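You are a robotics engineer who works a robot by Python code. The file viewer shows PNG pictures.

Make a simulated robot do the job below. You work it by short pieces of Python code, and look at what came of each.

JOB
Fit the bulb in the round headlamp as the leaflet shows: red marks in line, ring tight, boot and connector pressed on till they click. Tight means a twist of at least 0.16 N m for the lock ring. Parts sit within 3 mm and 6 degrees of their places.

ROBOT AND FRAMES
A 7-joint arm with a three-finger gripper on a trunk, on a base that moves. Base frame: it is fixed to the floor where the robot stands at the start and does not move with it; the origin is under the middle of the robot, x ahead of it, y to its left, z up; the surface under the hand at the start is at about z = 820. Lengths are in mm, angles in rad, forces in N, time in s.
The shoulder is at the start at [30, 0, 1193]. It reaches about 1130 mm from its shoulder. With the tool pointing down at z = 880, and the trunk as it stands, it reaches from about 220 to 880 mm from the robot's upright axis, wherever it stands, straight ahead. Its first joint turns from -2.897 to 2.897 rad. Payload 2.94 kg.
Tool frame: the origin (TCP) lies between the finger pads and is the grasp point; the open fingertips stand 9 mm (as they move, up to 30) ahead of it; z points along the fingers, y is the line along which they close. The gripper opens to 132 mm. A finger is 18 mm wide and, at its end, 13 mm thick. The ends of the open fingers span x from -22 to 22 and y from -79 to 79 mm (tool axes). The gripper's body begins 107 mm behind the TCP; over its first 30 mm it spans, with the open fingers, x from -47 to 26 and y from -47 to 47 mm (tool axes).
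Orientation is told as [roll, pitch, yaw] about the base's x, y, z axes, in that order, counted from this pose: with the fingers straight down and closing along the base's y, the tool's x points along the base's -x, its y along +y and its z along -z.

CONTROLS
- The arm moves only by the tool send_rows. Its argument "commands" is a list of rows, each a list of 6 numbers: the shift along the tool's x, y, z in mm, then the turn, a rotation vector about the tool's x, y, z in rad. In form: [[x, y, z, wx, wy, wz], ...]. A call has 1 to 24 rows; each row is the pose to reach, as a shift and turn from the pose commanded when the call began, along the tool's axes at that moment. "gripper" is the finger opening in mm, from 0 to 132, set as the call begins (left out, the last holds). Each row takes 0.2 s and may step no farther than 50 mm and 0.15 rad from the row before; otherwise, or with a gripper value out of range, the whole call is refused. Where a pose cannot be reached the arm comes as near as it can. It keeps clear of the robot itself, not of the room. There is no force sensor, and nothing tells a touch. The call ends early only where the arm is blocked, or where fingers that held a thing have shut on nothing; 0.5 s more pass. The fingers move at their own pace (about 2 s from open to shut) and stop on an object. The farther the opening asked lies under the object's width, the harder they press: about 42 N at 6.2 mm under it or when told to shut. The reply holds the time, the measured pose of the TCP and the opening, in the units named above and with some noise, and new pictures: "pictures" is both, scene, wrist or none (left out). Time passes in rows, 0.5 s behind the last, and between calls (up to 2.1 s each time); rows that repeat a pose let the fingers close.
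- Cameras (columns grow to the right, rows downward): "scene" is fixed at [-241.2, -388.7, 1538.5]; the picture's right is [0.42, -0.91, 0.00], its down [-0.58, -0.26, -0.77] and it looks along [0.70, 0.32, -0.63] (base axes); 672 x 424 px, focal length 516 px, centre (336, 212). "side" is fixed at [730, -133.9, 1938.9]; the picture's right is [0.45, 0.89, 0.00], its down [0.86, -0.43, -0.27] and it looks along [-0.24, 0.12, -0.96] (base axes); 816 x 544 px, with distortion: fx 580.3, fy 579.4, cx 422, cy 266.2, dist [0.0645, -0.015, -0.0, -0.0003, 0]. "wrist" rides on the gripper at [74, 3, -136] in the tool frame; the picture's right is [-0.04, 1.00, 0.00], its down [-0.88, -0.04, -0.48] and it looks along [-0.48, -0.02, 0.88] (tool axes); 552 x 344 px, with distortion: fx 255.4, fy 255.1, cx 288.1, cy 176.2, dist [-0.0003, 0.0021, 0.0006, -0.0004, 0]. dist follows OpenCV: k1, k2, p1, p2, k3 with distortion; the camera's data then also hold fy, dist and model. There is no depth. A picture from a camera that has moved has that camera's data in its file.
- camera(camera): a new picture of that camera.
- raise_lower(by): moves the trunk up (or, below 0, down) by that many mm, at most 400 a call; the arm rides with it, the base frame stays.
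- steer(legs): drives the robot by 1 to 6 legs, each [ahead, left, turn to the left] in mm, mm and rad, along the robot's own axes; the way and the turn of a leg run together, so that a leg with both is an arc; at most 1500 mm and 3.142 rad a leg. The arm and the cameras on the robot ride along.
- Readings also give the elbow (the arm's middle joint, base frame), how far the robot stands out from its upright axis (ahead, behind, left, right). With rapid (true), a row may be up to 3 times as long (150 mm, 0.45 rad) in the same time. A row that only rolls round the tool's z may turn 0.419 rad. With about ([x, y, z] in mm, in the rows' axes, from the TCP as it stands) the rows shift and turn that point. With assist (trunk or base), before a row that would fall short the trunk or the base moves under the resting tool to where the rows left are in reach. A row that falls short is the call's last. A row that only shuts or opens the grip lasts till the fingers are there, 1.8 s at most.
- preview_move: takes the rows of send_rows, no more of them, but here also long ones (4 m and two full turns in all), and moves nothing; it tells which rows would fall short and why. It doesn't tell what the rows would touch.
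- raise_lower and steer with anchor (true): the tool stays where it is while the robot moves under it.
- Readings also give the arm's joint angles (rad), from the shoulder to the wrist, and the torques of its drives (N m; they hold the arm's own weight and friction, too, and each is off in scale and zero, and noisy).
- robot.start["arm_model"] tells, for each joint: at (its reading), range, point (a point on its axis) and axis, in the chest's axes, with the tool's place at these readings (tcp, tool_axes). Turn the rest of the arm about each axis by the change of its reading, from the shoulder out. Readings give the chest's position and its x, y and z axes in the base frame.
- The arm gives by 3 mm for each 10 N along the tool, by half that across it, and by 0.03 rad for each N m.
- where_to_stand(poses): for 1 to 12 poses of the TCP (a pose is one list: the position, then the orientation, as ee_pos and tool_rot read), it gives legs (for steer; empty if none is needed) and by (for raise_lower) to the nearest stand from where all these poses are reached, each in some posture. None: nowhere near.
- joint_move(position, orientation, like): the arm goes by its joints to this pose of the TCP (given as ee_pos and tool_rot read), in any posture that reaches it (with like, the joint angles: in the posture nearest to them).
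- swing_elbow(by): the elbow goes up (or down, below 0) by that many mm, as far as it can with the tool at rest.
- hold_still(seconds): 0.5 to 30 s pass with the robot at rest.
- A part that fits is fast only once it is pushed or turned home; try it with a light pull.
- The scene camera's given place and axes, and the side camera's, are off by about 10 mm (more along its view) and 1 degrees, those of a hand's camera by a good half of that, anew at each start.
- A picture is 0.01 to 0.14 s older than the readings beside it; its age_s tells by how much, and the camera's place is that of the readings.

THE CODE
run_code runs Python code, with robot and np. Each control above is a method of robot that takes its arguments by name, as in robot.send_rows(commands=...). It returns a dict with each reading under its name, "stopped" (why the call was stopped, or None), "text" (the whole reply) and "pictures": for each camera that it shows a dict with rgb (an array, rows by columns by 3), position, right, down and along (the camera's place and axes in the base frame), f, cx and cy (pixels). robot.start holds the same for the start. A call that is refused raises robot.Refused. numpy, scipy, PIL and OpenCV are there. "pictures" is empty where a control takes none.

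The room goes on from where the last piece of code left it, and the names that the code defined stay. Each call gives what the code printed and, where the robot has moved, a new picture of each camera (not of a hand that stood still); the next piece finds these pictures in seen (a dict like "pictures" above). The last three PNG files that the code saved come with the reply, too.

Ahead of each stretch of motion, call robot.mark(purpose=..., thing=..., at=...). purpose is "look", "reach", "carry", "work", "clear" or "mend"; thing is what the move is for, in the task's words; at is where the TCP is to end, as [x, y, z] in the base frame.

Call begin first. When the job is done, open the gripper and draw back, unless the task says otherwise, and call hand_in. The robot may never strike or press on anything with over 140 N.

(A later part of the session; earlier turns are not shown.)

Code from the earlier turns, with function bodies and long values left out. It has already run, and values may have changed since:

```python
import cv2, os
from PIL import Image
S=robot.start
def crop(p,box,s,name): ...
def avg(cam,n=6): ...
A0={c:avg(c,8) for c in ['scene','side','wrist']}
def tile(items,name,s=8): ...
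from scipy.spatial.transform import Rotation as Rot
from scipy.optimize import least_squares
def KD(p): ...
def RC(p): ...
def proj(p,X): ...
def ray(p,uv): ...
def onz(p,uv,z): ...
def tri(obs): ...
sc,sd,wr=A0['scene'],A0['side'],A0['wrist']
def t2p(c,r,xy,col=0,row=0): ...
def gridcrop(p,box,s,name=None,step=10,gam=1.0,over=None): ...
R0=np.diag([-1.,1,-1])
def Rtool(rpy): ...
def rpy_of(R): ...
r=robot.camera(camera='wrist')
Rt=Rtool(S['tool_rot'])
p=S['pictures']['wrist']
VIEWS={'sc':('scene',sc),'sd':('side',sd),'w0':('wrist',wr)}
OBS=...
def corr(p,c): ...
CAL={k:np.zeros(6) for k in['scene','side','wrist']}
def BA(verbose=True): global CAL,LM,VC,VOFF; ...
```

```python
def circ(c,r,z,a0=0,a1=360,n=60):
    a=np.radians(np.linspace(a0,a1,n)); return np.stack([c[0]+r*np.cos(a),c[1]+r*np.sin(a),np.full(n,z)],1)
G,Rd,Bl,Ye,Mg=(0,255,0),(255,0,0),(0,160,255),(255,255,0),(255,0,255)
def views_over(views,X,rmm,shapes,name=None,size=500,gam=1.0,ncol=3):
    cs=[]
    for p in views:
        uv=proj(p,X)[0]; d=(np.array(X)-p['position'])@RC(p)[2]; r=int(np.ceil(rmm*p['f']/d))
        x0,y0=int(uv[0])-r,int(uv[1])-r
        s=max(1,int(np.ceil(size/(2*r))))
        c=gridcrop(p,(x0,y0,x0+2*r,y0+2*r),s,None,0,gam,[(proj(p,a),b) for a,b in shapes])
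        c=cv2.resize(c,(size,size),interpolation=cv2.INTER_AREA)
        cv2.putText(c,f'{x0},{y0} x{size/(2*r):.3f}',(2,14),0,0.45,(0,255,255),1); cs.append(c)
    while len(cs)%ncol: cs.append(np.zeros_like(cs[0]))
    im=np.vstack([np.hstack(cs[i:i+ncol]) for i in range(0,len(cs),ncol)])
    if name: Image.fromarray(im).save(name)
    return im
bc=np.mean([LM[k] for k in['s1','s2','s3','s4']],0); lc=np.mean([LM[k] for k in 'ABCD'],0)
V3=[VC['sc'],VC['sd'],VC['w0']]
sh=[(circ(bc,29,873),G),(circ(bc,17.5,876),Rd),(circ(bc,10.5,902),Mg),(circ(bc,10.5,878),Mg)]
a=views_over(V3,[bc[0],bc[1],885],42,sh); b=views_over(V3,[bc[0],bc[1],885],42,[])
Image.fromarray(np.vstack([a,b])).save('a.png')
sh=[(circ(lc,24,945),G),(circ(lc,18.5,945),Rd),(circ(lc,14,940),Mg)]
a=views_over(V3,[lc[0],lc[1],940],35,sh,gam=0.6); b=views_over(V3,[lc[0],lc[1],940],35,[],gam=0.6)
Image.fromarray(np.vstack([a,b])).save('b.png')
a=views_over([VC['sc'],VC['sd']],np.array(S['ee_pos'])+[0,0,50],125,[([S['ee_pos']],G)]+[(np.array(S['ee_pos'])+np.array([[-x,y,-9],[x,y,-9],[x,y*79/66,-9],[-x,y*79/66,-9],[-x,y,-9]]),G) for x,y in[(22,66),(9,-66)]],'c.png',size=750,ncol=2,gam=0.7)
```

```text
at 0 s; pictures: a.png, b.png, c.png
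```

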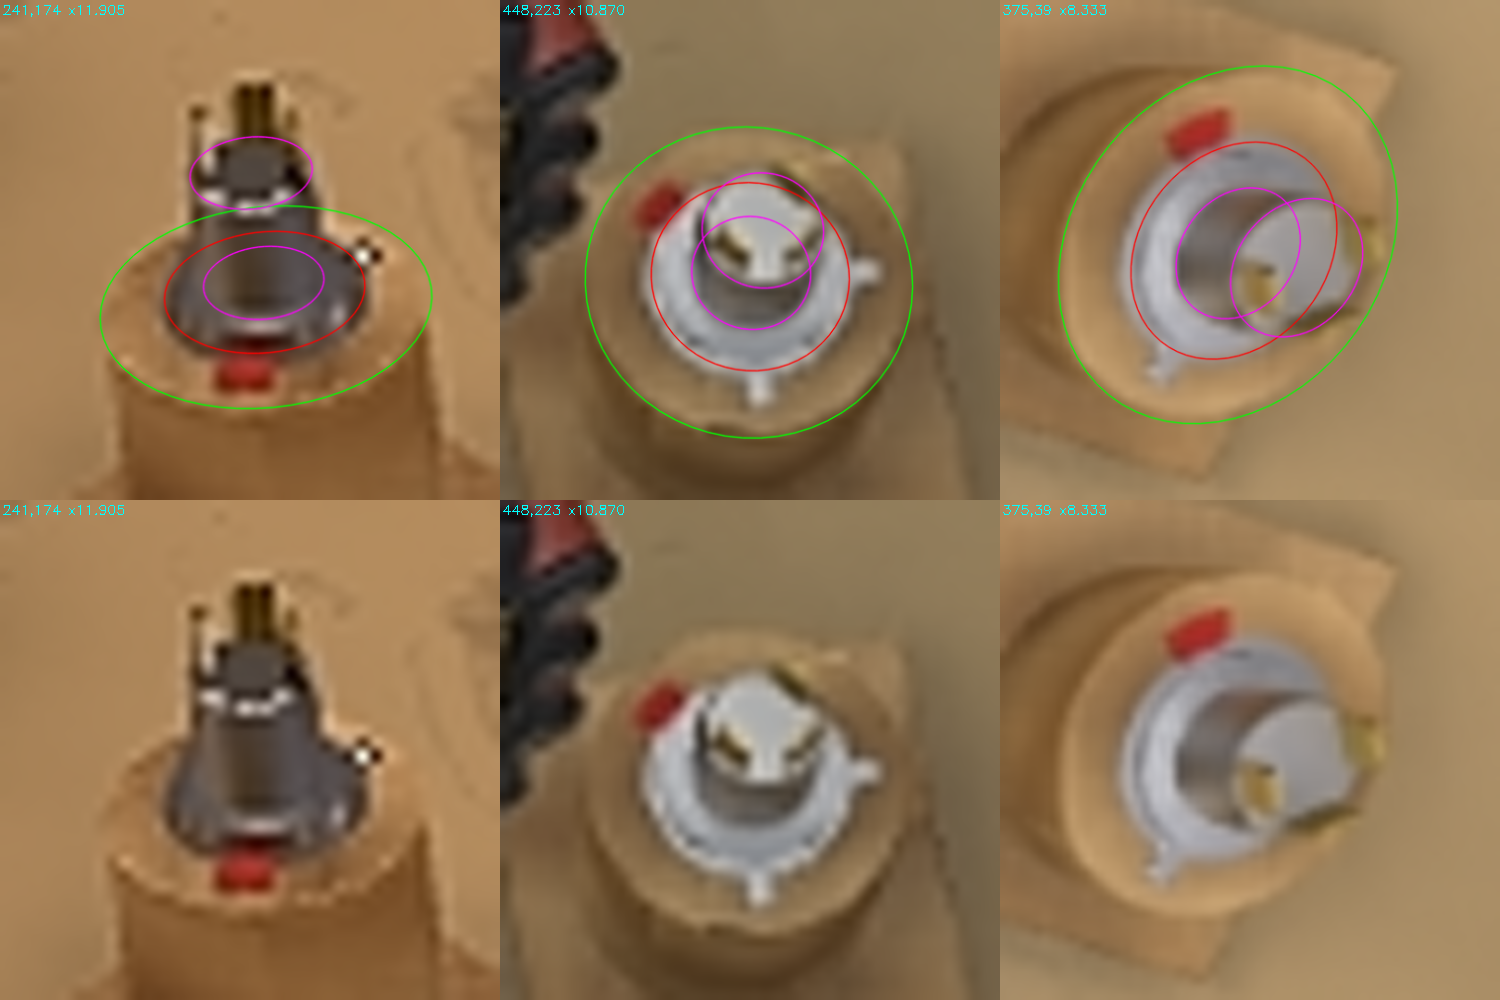

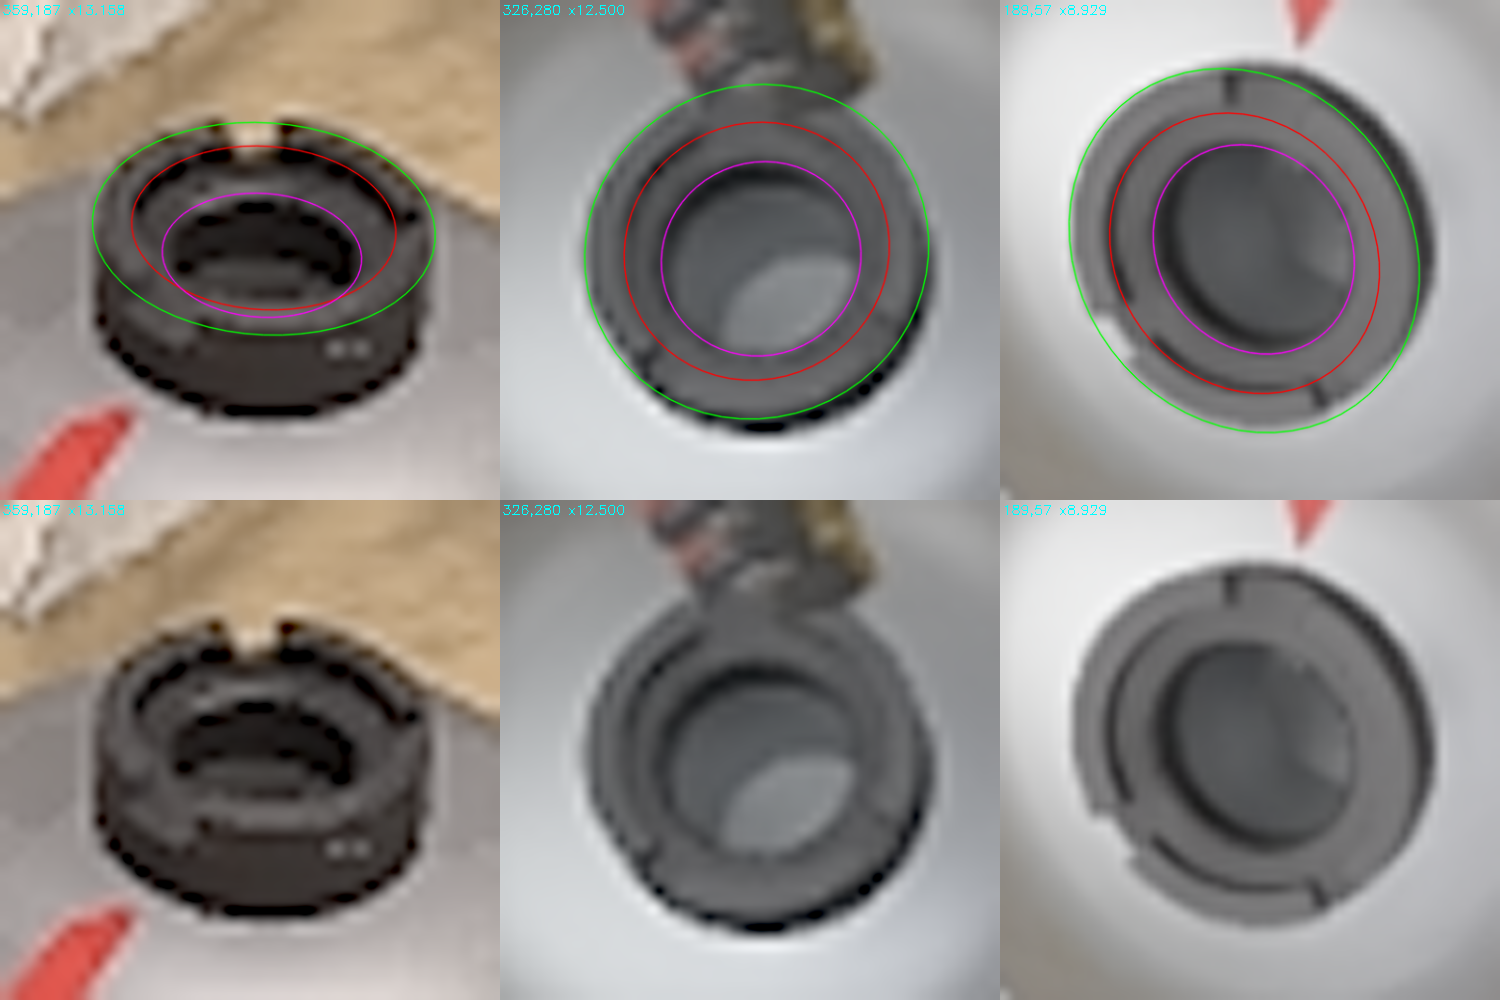

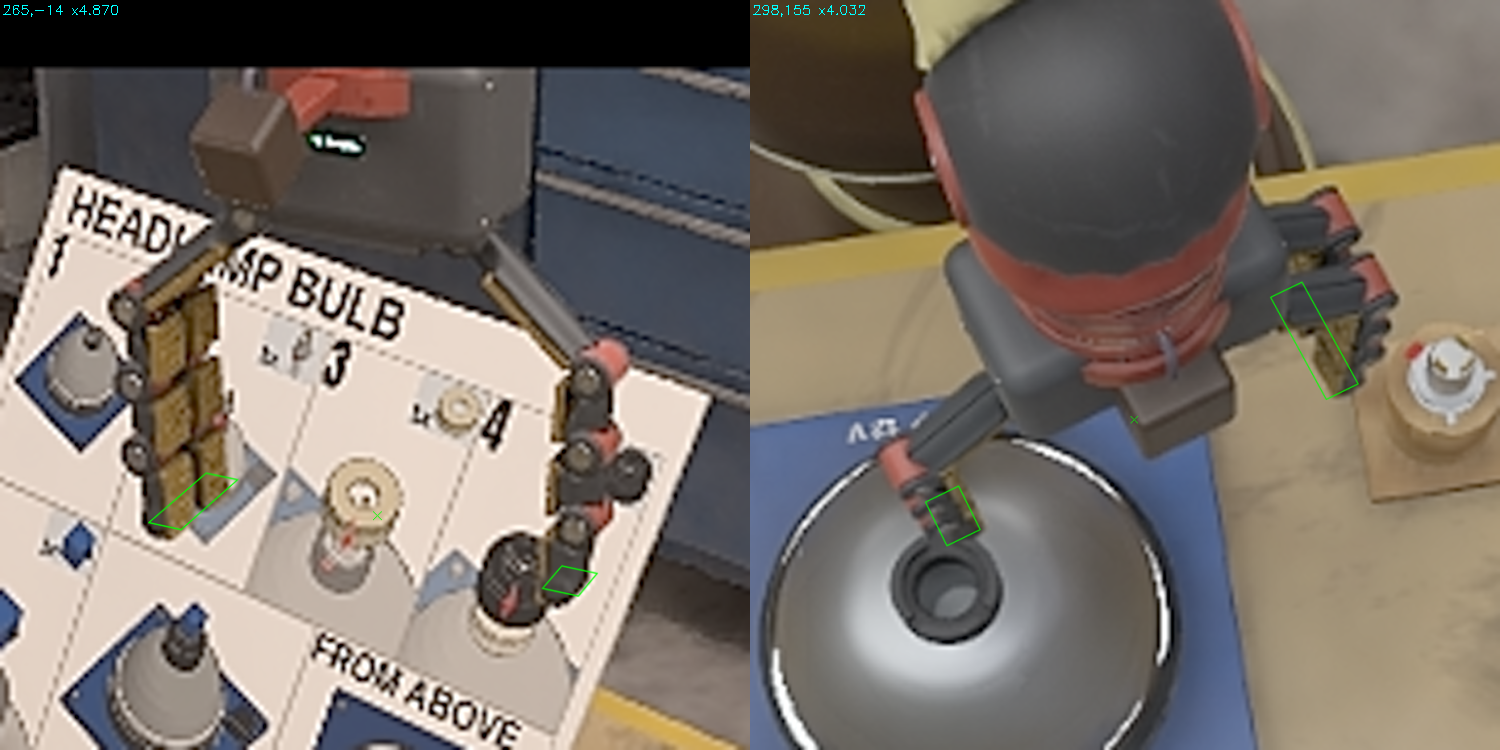

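```python
from scipy.interpolate import CubicSpline, PchipInterpolator
CMD={'p':np.array(S['ee_pos'],float),'R':Rtool([0,0,0]),'rpy':np.zeros(3)}
LOG=[]
def rows_for(poses):
    return [list(map(float,np.r_[CMD['R'].T@(np.array(p[:3])-CMD['p']),Rot.from_matrix(CMD['R'].T@Rtool(p[3:])).as_rotvec()])) for p in poses]
def show(r):
    print('t',r['clock'],'stop',r['stopped'],'pos',r['ee_pos'],'rot',r['tool_rot'],'w',r['width'],'err',np.array(r['ee_pos'])-CMD['p'],'rerr(mrad)',1000*Rot.from_matrix(Rtool(r['tool_rot'])@CMD['R'].T).as_rotvec())
    print('   q',r['joint angles'],'tau',r['joint torques'])
def send(poses,gripper=None,quiet=False,**kw):
    if gripper is not None: kw['gripper']=float(gripper)
    r=robot.send_rows(commands=rows_for(poses),**kw)
    p=np.array(poses[-1],float); CMD['p']=p[:3].copy(); CMD['rpy']=p[3:].copy(); CMD['R']=Rtool(p[3:])
    LOG.append((p,gripper,r))
    if not quiet: show(r)
    if r['stopped']: print(r['text'])
    return r
def cur(): return np.r_[CMD['p'],CMD['rpy']]
def path(wps,v=40,w=0.13,blend=40,nmin=2,start=None):
    """poses along a corner-rounded line through wps, eased at both ends"""
    W=[cur() if start is None else np.array(start,float)]+[np.array(a,float) for a in wps]
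    pts=[W[0]]
    for i in range(1,len(W)-1):
        a,b,c=W[i-1],W[i],W[i+1]
        la=max(np.linalg.norm((b-a)[:3]),1e-6); lb=max(np.linalg.norm((c-b)[:3]),1e-6)
        p0=b+(a-b)*min(blend/la,.5); p2=b+(c-b)*min(blend/lb,.5)
        pts+=[(1-t)**2*p0+2*t*(1-t)*b+t*t*p2 for t in np.linspace(0,1,15)]
    pts=np.array(pts+[W[-1]]); d=np.diff(pts,axis=0)
    ds=np.maximum(np.linalg.norm(d[:,:3],axis=1)/v,np.linalg.norm(d[:,3:],axis=1)/w)+1e-9
    s=np.r_[0,np.cumsum(ds)]
    n=nmin
    while True:
        k=np.arange(n); sp=np.minimum(1,np.minimum((k+.8)/2.3,(n-1-k+.6)/2.6))
        if sp.sum()>=s[-1]: break
        n+=1
    u=np.cumsum(sp)/sp.sum()*s[-1]
    return [np.array([np.interp(x,s,pts[:,j]) for j in range(6)]) for x in u]
def P6(x,y,z,yawdeg,r=0,p=0): return np.array([x,y,z,r,p,np.radians(yawdeg)],float)
ps=path([P6(467,108.9,1040,22),P6(466.6,108.9,985,24)],blend=60)
print(len(ps)); print(robot.preview_move(commands=rows_for(ps+[P6(466.6,108.9,910,24)]))['text'])
robot.mark(purpose='reach',thing='bulb',at=[466.6,108.9,912])
r=send(ps,gripper=48)
A1={c:avg(c,6) for c in ['scene','side','wrist']}; R1=r
```

```text
9
every row is in reach
t 3.1 stop None pos [465.9, 110.4, 987.7] rot [-0.002, -0.001, 0.417] w 48.6 err [-0.7  1.5  2.7] rerr(mrad) [-1.42 -1.73 -1.88]
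   q [-0.244, 0.075, 0.532, 1.939, -0.003, 0.592, -0.171] tau [-0.39, -14.55, -20.3, -10.25, -0.02, -0.1, -0.41]
at 3 s; pictures: scene, wrist, side
```

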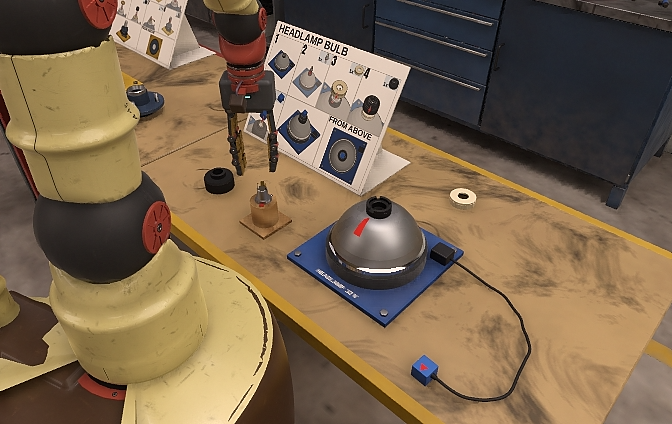

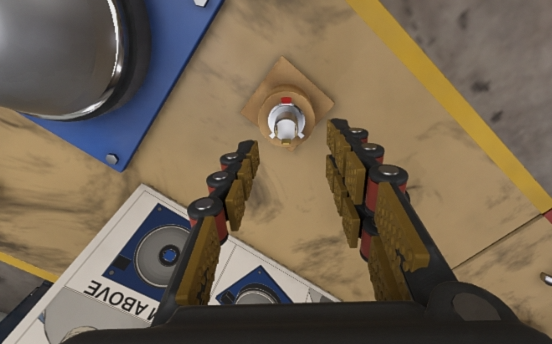

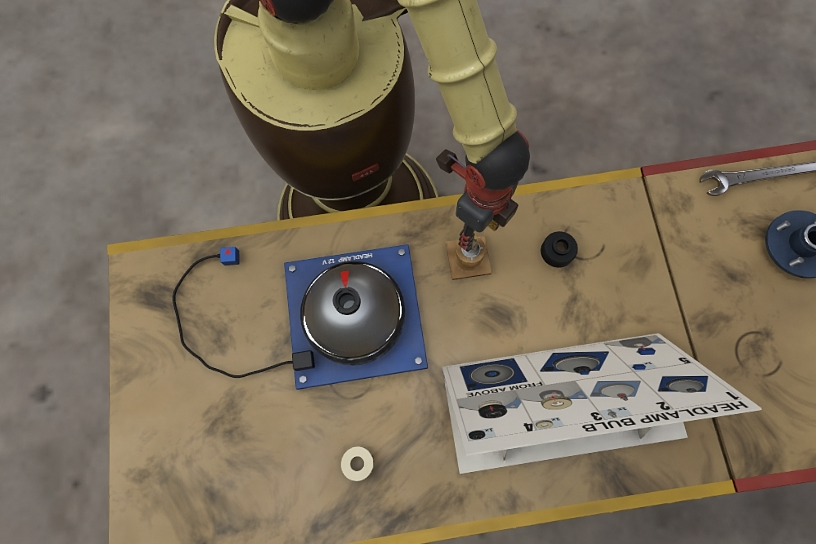

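```python
print(r['text'])
A1={c:avg(c,6) for c in ['scene','side','wrist']}
print(A1['wrist']['position'],A1['scene']['position'],A1['side']['position'])
gridcrop(A1['wrist'],(205,45,385,215),7,'a.png');gridcrop(A1['side'],(275,225,505,400),6,'b.png');gridcrop(A1['scene'],(210,10,400,240),5,'c.png');
```

```text
clock: 3.1
ee_pos: [465.9, 110.4, 987.7]
tool_rot: [-0.002, -0.001, 0.417]
width: 48.6
joint angles: [-0.244, 0.075, 0.532, 1.939, -0.003, 0.592, -0.171]
joint torques: [-0.39, -14.55, -20.3, -10.25, -0.02, -0.1, -0.41]
elbow: [203.7, 43.9, 1577.0]
joints allow a turn about the tool's z of: [3.142, -2.793]
trunk travel left (down, up): [-257.0, 283.0]
robot x, y, heading: [-2.6, 0.6, 0.002]
stands out: [526.0, 270.0, 270.0, 270.0]
chest position: [3.7, 2.1, 1191.5]
chest axes: [[1.0, 0.0, -0.0035], [0.0, 1.0, -0.0017], [0.0035, 0.0017, 1.0]]
[ 396.9   82.3 1123.2] [-241.2 -388.7 1538.5] [ 730.  -133.9 1938.9]
at 3 s; pictures: a.png, b.png, c.png
```

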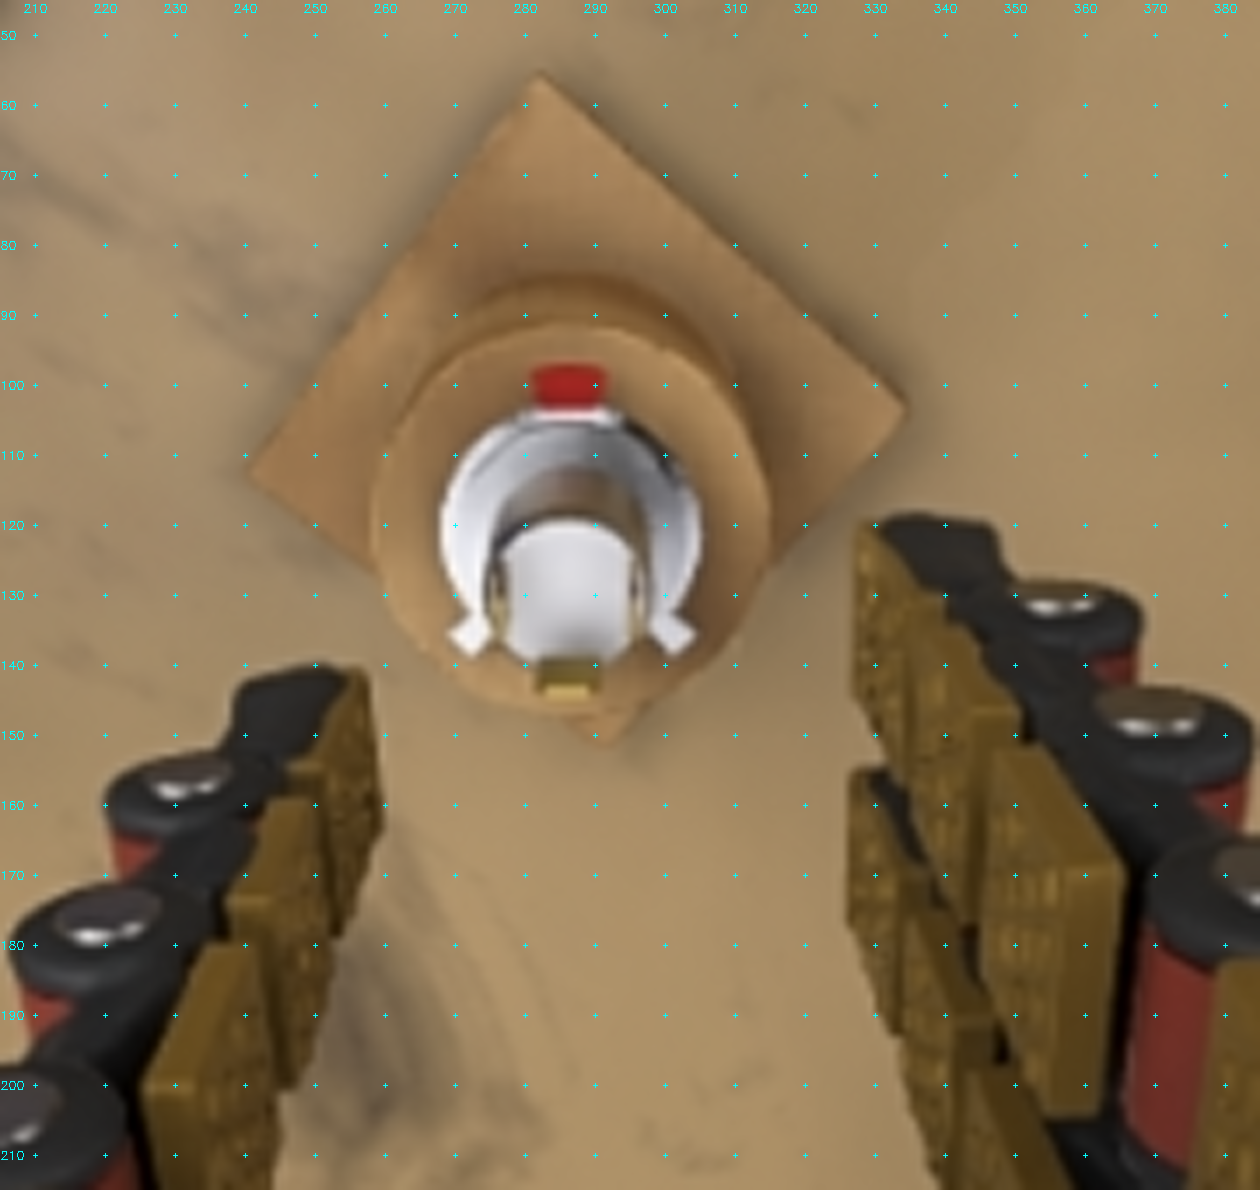

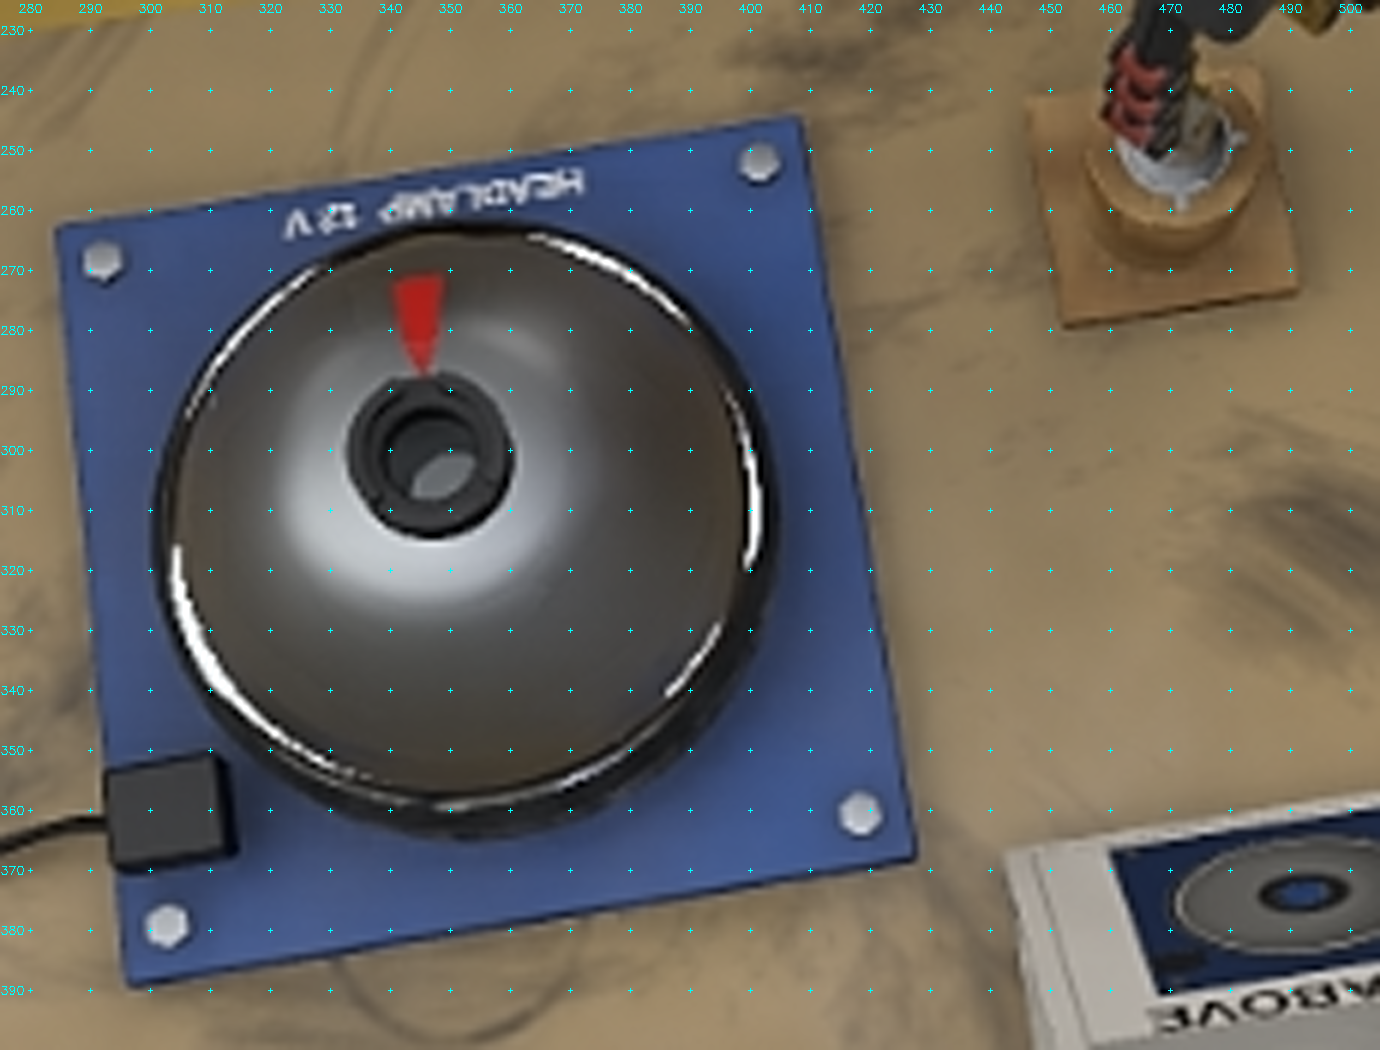

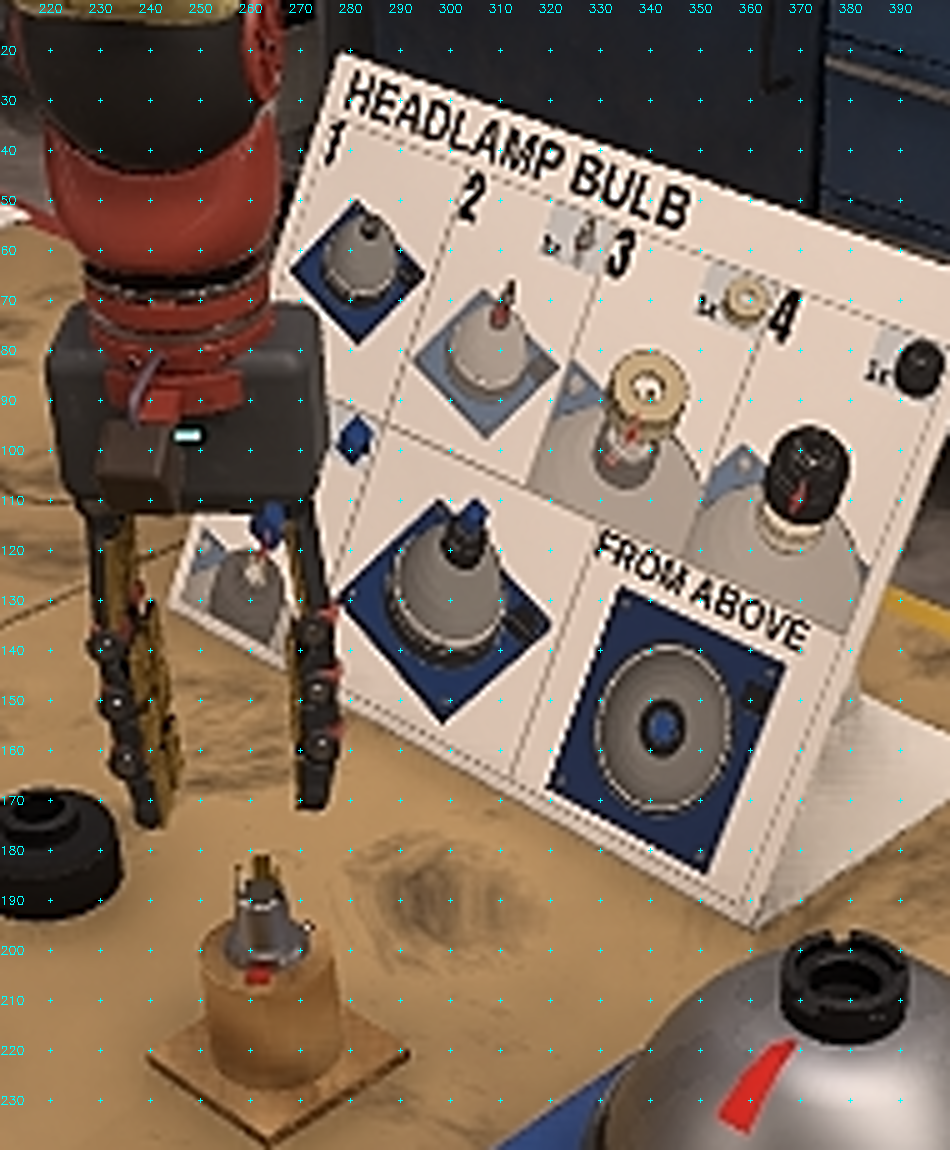

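```python
def mount():
    global MP,MR
    rs=[S]+[l[2] for l in LOG if 'wrist' in l[2]['pictures']]
    ps=[];Rs=[]
    for r in rs:
        Rt=Rtool(r['tool_rot']);p=r['pictures']['wrist']
        ps.append(Rt.T@(p['position']-r['ee_pos'])); Rs.append(RC(p)@Rt)
    MP=np.mean(ps,0); MR=Rot.from_matrix(np.array(Rs)).mean().as_matrix()
    print(len(rs),MP,np.std(ps,0),MR.round(4).tolist())
print(r['pictures'].keys())
LOG[-1][2]['pictures']['wrist']=A1['wrist']
mount()
gridcrop(A1['wrist'],(90,130,160,200),10,'a.png');gridcrop(A0['wrist'],(120,130,230,240),8,'b.png');gridcrop(A0['wrist'],(370,110,480,220),8,'c.png');
```

```text
dict_keys([])
2 [  73.7     2.76 -135.71] [0.63 0.78 0.14] [[-0.0428, 0.9991, 0.0009], [-0.878, -0.0372, -0.4771], [-0.4767, -0.0212, 0.8788]]
at 3 s; pictures: a.png, b.png, c.png
```

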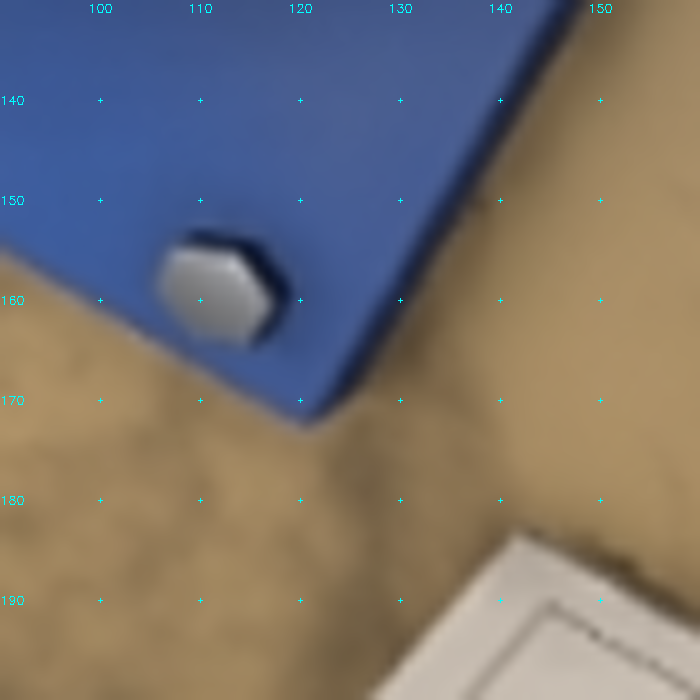

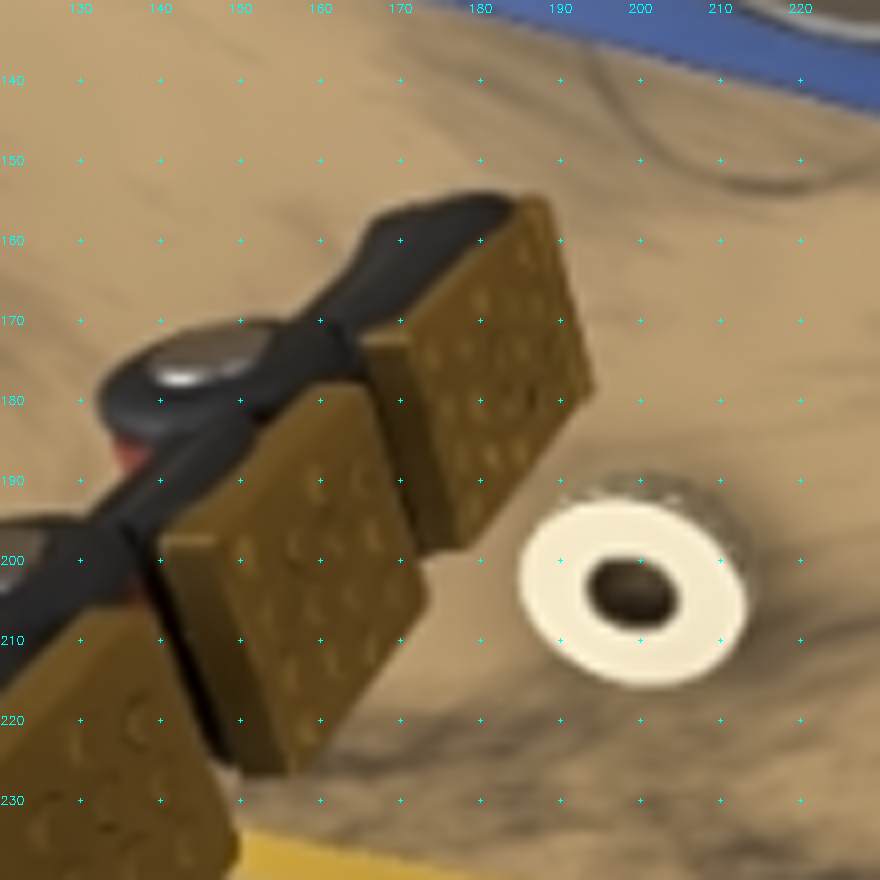

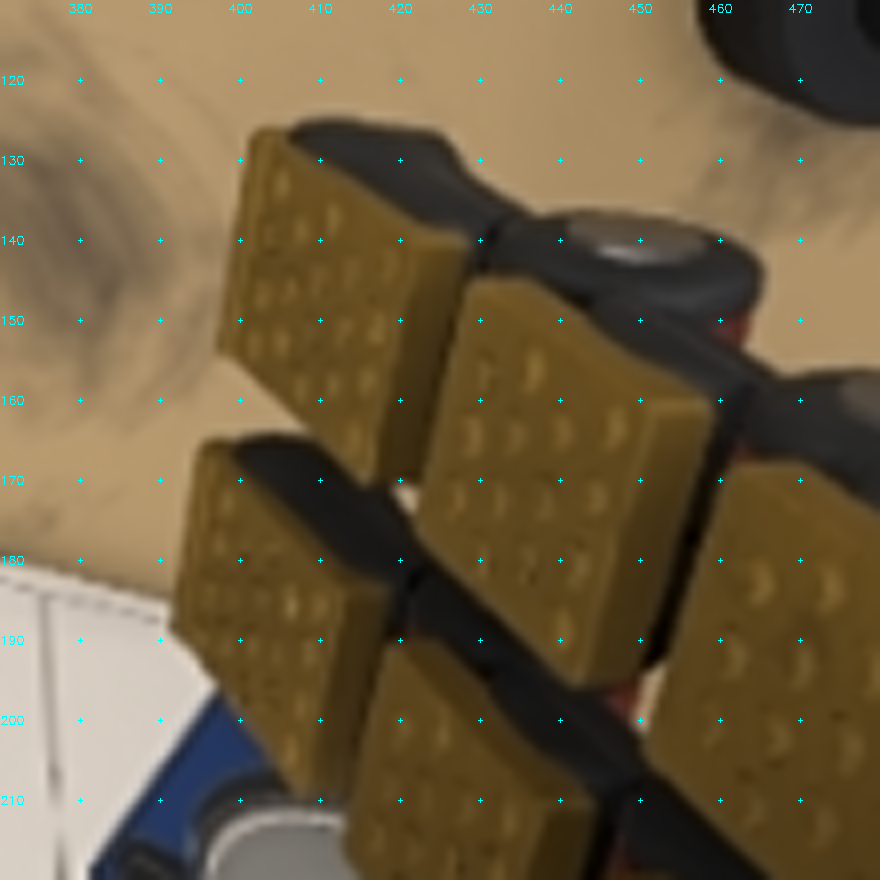

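```python
VIEWS['w1']=('wrist',A1['wrist'])
OBS['w1']=dict(s2=(282.1,55.3),s1=(334.9,103),s3=(240,112.6),s4=(291.3,152),tab=(286.3,100.1),D=(120.3,173),bD=(111.4,159.6))
OBS['sd'].update(A=(408.5,244.2),bA=(401.5,251.7),s2=(445.8,241.8),rl=(349.2,270.5),rr=(340.2,271.3))
FING=[(131.7,9,0.7,[(188.6,154.6),(194.5,178.8),(401.4,126.2),(397.1,154),(394.7,165.2),(391.1,188.3)]),
      (48.4,29,3,[(257.5,140.8),(259.9,163.4),(327.3,119.6),(326.9,143.9),(326.4,155.2),(326,176.4)])]
def toolcam(c=None):
    p=dict(wr); p['position']=MP; p['right'],p['down'],p['along']=MR
    return corr(p,CAL['wrist'] if c is None else c)
def padpts(w,z,hw=9,xs=13): return np.array([[hw,-w/2,z],[-hw,-w/2,z],[xs+hw,w/2,z],[xs-hw,w/2,z],[-xs+hw,w/2,z],[-xs-hw,w/2,z]])
def BA(verbose=True,vs=(.4,.0015)):
    global CAL,LM,VC,VOFF,FP
    names=sorted({n for v in OBS for n in OBS[v] if sum(n in OBS[w] for w in OBS)>1})
    X0=[tri([(corr(VIEWS[v][1],CAL[VIEWS[v][0]]),OBS[v][n]) for v in OBS if n in OBS[v]])[0] for n in names]
    wv=[v for v in OBS if VIEWS[v][0]=='wrist']; nf=3+len(FING); o=18+6*len(wv)
    def unpack(x):
        c={'scene':x[0:6],'side':x[6:12],'wrist':x[12:18]}
        vo={v:x[18+6*i:24+6*i] for i,v in enumerate(wv)}
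        L=dict(zip(names,x[o+nf:].reshape(-1,3))); V={}
        for v in OBS:
            q=corr(VIEWS[v][1],c[VIEWS[v][0]])
            if v in vo: q=corr(q,vo[v])
            V[v]=q
        return c,vo,L,V,x[o:o+nf]
    def f(x):
        c,vo,L,V,fp=unpack(x); r=[]
        for v in OBS:
            ns=[n for n in OBS[v] if n in L]
            r+=list(((proj(V[v],[L[n] for n in ns])-np.array([OBS[v][n] for n in ns]))/0.3).ravel())
        for k in['scene','side']: r+=list(c[k]/np.array([7,7,12,.012,.012,.012]))
        r+=list(c['wrist']/np.array([3.5,3.5,6,.007,.007,.007]))
        for v in vo: r+=list(vo[v]/np.repeat(vs,3))
        for grp in (['A','B','C','D'],['bA','bB','bC','bD'],['s1','s2','s3','s4']):
            z=np.array([L[n][2] for n in grp]); r+=list((z-z.mean())/0.1)
            a,b,c_,d=[L[n][:2] for n in grp]
            r+=list((a+c_-b-d)/0.2); r.append((np.linalg.norm(a-c_)-np.linalg.norm(b-d))/0.2)
        tc=toolcam(c['wrist'])
        r+=[(fp[0]-9)/.5,(fp[1]-13)/.4,fp[2]/.7]
        for i,(w,z,sz,uv) in enumerate(FING):
            r+=list(((proj(tc,padpts(w+fp[2],fp[3+i],fp[0],fp[1]))-uv)/0.4).ravel()); r.append((fp[3+i]-z)/sz)
        return np.array(r)
    x0=np.concatenate([CAL['scene'],CAL['side'],CAL['wrist'],np.zeros(6*len(wv)),[9,13,0],[a[1] for a in FING],np.ravel(X0)])
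    s=least_squares(f,x0,x_scale='jac',loss='soft_l1',f_scale=2)
    CAL,VOFF,LM,VC,FP=unpack(s.x)
    sig=np.sqrt(np.diag(np.linalg.inv(s.jac.T@s.jac)))
    if verbose:
        print('cost',s.cost,len(s.fun)-len(x0),'FP',FP,sig[o:o+nf])
        for i,k in enumerate(CAL): print(k,CAL[k][:3],np.degrees(CAL[k][3:]),'+-',sig[6*i:6*i+3],np.degrees(sig[6*i+3:6*i+6]))
        for v in VOFF: print(v,VOFF[v][:3],1000*VOFF[v][3:])
        for i,(w,z,sz,uv) in enumerate(FING): print((proj(toolcam(),padpts(w+FP[2],FP[3+i],FP[0],FP[1]))-uv).round(1).tolist())
        sg=sig[o+nf:].reshape(-1,3)
        for i,n in enumerate(names): print(n,LM[n],sg[i].round(1),' '.join(v+str((proj(VC[v],LM[n])[0]-OBS[v][n]).round(1)) for v in OBS if n in OBS[v]))
BA()
def truepose(p):
    Rt=RC(p).T@MR; return p['position']-Rt@MP, Rt
for p in (wr,A1['wrist']): print(truepose(p)[0],1000*rpy_of(truepose(p)[1]))
```

```text
cost 29.290976897548923 100 FP [ 8.8  12.96  0.38  9.09 29.94] [0.09 0.12 0.37 0.68 0.82]
scene [ 5.7  -4.83  1.28] [-0.05 -0.51 -0.4 ] +- [2.75 3.55 3.8 ] [0.19 0.16 0.13]
side [-2.86  1.18  1.27] [0.56 0.22 0.2 ] +- [3.78 4.59 3.73] [0.24 0.2  0.14]
wrist [-2.45  6.   -2.5 ] [ 0.64 -0.05 -0.06] +- [0.54 0.69 0.83] [0.2  0.16 0.08]
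w0 [ 0.11 -0.16 -0.28] [ 0.91 -0.19 -0.7 ]
w1 [-0.19  0.09  0.25] [-0.1   0.11  0.42]
[[0.1, -0.0], [0.1, 0.1], [0.1, 0.1], [-0.1, -0.6], [0.3, 0.0], [-0.1, 0.3]]
[[0.0, -0.1], [-0.0, -0.1], [0.2, 0.2], [-0.2, 0.3], [0.0, -0.2], [-0.2, 0.0]]
A [389.05   8.59 828.74] [0.9 0.7 2.2] sc[-0.2 -0.4] sd[-0.3  0.3] w0[-0.1 -0. ]
B [ 312.08 -228.31  828.74] [1.2 1.3 2.2] sc[-0. -0.] sd[ 0.  -0.3]
C [ 548.68 -305.19  828.74] [1.5 1.6 2.2] sc[0.2 0. ] sd[-0.4 -0.2] w0[0.2 0.5]
D [625.69 -68.33 828.77] [1.5 0.9 2.2] sd[ 0. -0.] w0[-0.4 -0.1] w1[ 0.4 -0. ]
bA [398.88 -10.78 834.18] [0.9 0.7 2.1] sc[0.1 0.1] sd[0.2 0.3] w0[ 0.1 -0.2]
bB [ 331.37 -218.25  834.18] [1.2 1.2 2.1] sc[0.  0.1] sd[0.1 0.1]
bC [ 538.57 -285.68  834.17] [1.4 1.5 2.1] sd[ 0.1 -0.2] w0[-0.1  0.2]
bD [606.08 -78.2  834.17] [1.4 0.9 2.1] sd[ 0.2 -0. ] w0[0.1 0.1] w1[-0.1 -0.1]
boot [535.78 271.75 858.03] [1.2 1.6 2.4] sc[-0.3 -0.1] sd[ 0.  -0.2] w0[-0.3  0.1]
conn [ 251.77 -317.49  842.67] [1.5 1.7 2.3] sc[0. 0.] sd[ 0. -0.]
ring [ 719.51 -258.74  833.54] [2.  1.6 2.4] sc[-0.2  0. ] sd[-0.1  0.1] w0[-0.   0.1]
rl [ 412.25 -122.01  916.86] [0.9 0.8 1.9] sc[-0.1 -0.1] sd[-0.3  0.2] w0[ 0.1 -0.1]
rr [ 407.11 -136.46  917.93] [0.9 0.9 1.9] sc[-0.3 -0. ] sd[0.2 0.3] w0[-0.3 -0.1]
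rt [ 444.62 -140.27  936.04] [0.8 0.9 1.9] sc[ 0.4 -0.1] w0[ 0.2 -0.1]
s1 [441.42 155.09 824.49] [0.9 1.  2.3] sc[0.3 0. ] sd[-0.3 -0.2] w0[0.1 0.1] w1[0.1 0.2]
s2 [416.83  79.49 824.49] [0.9 0.7 2.3] sc[-0.1  0.1] sd[-0.1 -0.1] w0[ 0.2 -0.1] w1[-0.1  0.1]
s3 [492.48  54.88 824.5 ] [1.  0.7 2.3] sc[-0.  0.] sd[ 0.2 -0.1] w0[-0.2  0.5] w1[-0.  -0.2]
s4 [517.11 130.46 824.51] [1.1 1.  2.3] sd[0.1 0.1] w0[-0.1 -0.2] w1[ 0.1 -0.1]
tab [448.2   97.01 882.89] [0.8 0.7 2.1] sc[0.3 0.3] sd[ 0.1 -0. ] w0[ 0.4 -0.3] w1[-0.2  0.1]
[ 495.37  -57.77 1140.02] [-0.67  0.93 -0.3 ]
[465.41 109.6  987.48] [ -0.33   0.07 417.3 ]
at 3 s; pictures: none, as the robot has not moved
```

```python
bc=np.mean([LM[k] for k in['s1','s2','s3','s4']],0); lc=np.mean([LM[k] for k in 'ABCD'],0); print(bc,lc)
w1=VC['w1']
def c1(x,y): return (205+x/7,45+y/7)
top=tri([(w1,c1(568,594)),(VC['sc'],(241+250/11.905,174+174/11.905)),(VC['w0'],(375+300/8.333,39+268/8.333)),(VC['sd'],(448+262/10.87,223+229/10.87))]);print('top',top)
pin=tri([(w1,c1(567,692)),(VC['sc'],(241+254/11.905,174+84/11.905))]);print('pin',pin)
zt=LM['tab'][2]
tl,tr_,tb=onz(w1,c1(470,637),zt),onz(w1,c1(673,635),zt),onz(w1,c1(569,386),zt); fc=onz(w1,c1(571,537),zt)
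print(tl,tr_,tb,fc)
for t in(tl,tr_,tb): d=t-fc; print(np.degrees(np.arctan2(d[1],d[0])),np.linalg.norm(d))
d=tb-(tl+tr_)/2; print(np.degrees(np.arctan2(d[1],d[0])))
d=tr_-tl; print(np.degrees(np.arctan2(d[1],d[0])))
V3=[VC['sc'],VC['w1'],VC['w0']]
sh=[(circ(bc,28,880.5),G),(circ(bc,17.5,882.7),Rd),(circ(bc,10.3,908.5),Mg),(circ(bc,10.3,885),Mg)]
a=views_over(V3,[bc[0],bc[1],892],42,sh); b=views_over(V3,[bc[0],bc[1],892],42,[])
Image.fromarray(np.vstack([a,b])).save('a.png')
V3=[VC['sc'],dict(VC['sd'],rgb=A1['side']['rgb']),VC['w0']]
sh=[(circ(lc,23.5,952),G),(circ(lc,18.5,952),Rd),(circ(lc,13.5,947),Mg)]
a=views_over(V3,[lc[0],lc[1],947],35,sh,gam=0.6); b=views_over(V3,[lc[0],lc[1],947],35,[],gam=0.6)
Image.fromarray(np.vstack([a,b])).save('b.png')
```

```text
[466.96 104.98 824.5 ] [ 468.87 -148.31  828.75]
top (array([466.95, 105.03, 909.52]), [array([0.4, 0.1]), array([ 0.2, -0.1]), array([-0.4, -0.1]), array([ 0.1, -0.1])])
pin (array([474.57, 107.72, 922.57]), [array([ 0.2, -0.1]), array([ 0.1, -0. ])])
[486.03  96.72 882.89] [475.09 123.65 882.89] [448.04  97.15 882.89] [467.14 104.88 882.89]
-23.371244786790825 20.57897043537604
67.04335033114421 20.383898372982404
-157.96094110510228 20.608520212797536
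-158.15773181945997
112.1069356181644
at 3 s; pictures: a.png, b.png
```

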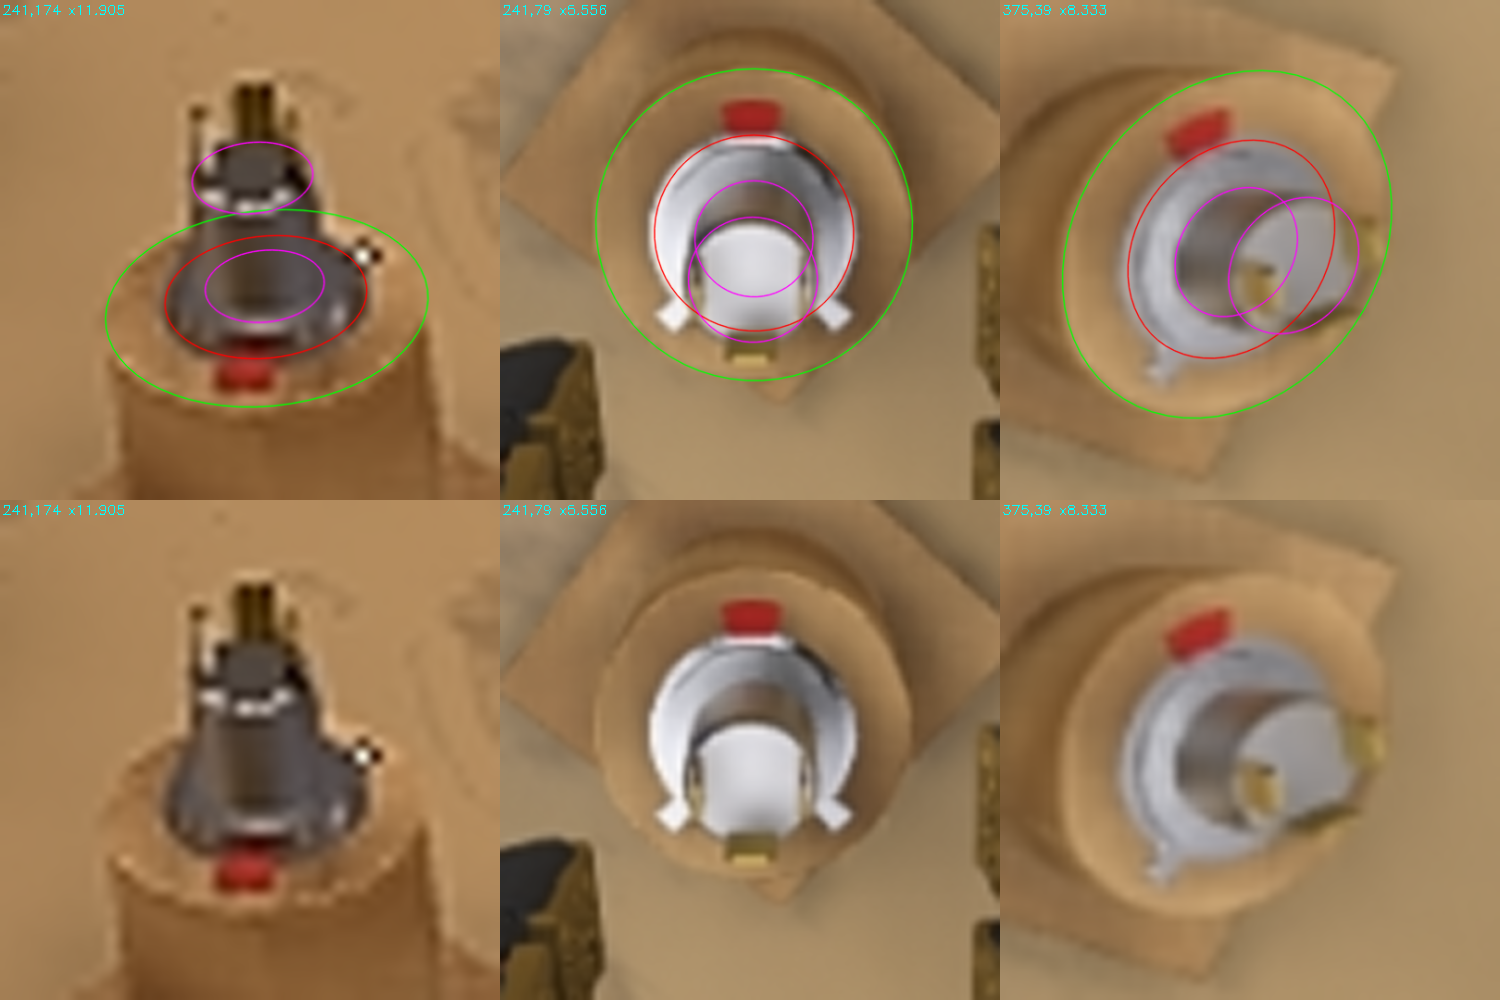

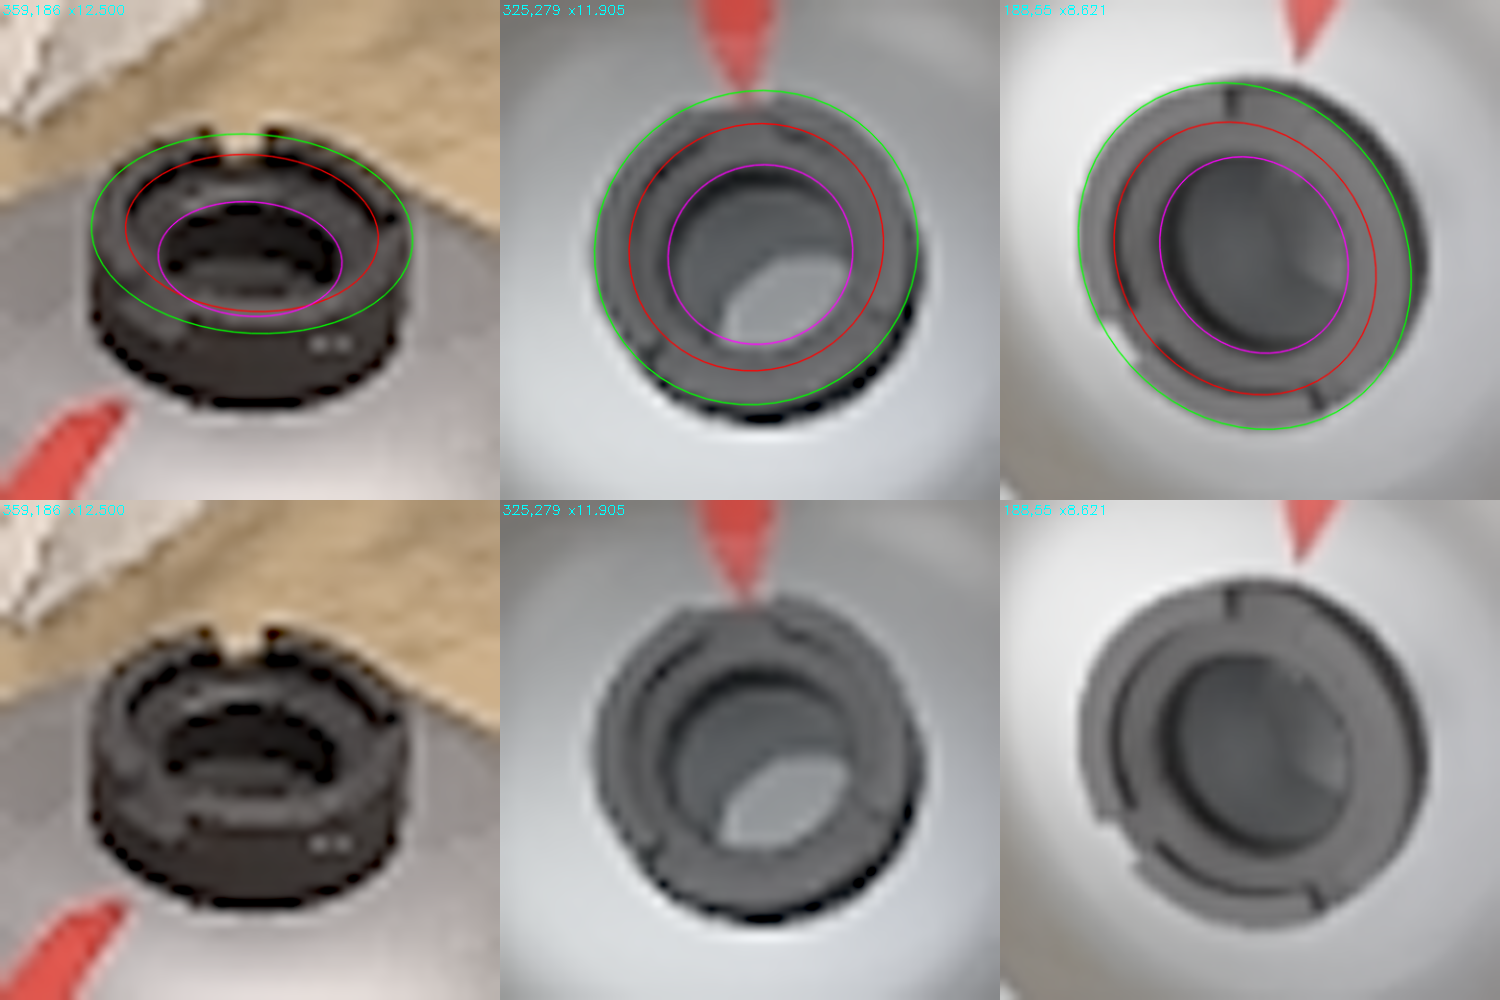

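```python
def tp():
    p=robot.camera(camera='wrist')['pictures']['wrist']
    if LOG and 'wrist' not in LOG[-1][2]['pictures']: LOG[-1][2]['pictures']['wrist']=p
    X,R=truepose(p); a=rpy_of(R)
    print('   TRUE',X,'rp(mrad)',1000*a[:2],'yaw',round(np.degrees(a[2]),2),'err',X-CMD['p'],'yawerr(mrad)',round(1000*((a[2]-CMD['rpy'][2]+np.pi)%(2*np.pi)-np.pi),1))
    return X,R
r=send(path([P6(467.6,104.4,918.8,22)],v=22)); tp()
A2=avg('wrist',4); w2=corr(A2,CAL['wrist'])
sh=[(circ(bc,28,880.5),G),(circ(bc,18,882.7),Rd),(circ(bc,10.3,909.5),Mg)]
views_over([w2],[bc[0],bc[1],892],50,sh,'a.png',size=900,ncol=1);
```

```text
t 4.7 stop None pos [465.3, 104.8, 919.7] rot [-0.004, 0.002, 0.387] w 48.6 err [-2.3  0.4  0.9] rerr(mrad) [-4.46  0.35  3.03]
   q [-0.236, 0.173, 0.606, 1.909, -0.005, 0.452, -0.148] tau [-0.76, -17.12, -20.04, -8.11, -0.2, -0.28, -0.38]
   TRUE [466.79 105.38 920.33] rp(mrad) [-1.3   3.54] yaw 22.22 err [-0.81  0.98  1.53] yawerr(mrad) 3.9
at 5 s; pictures: scene, wrist, side, a.png
```

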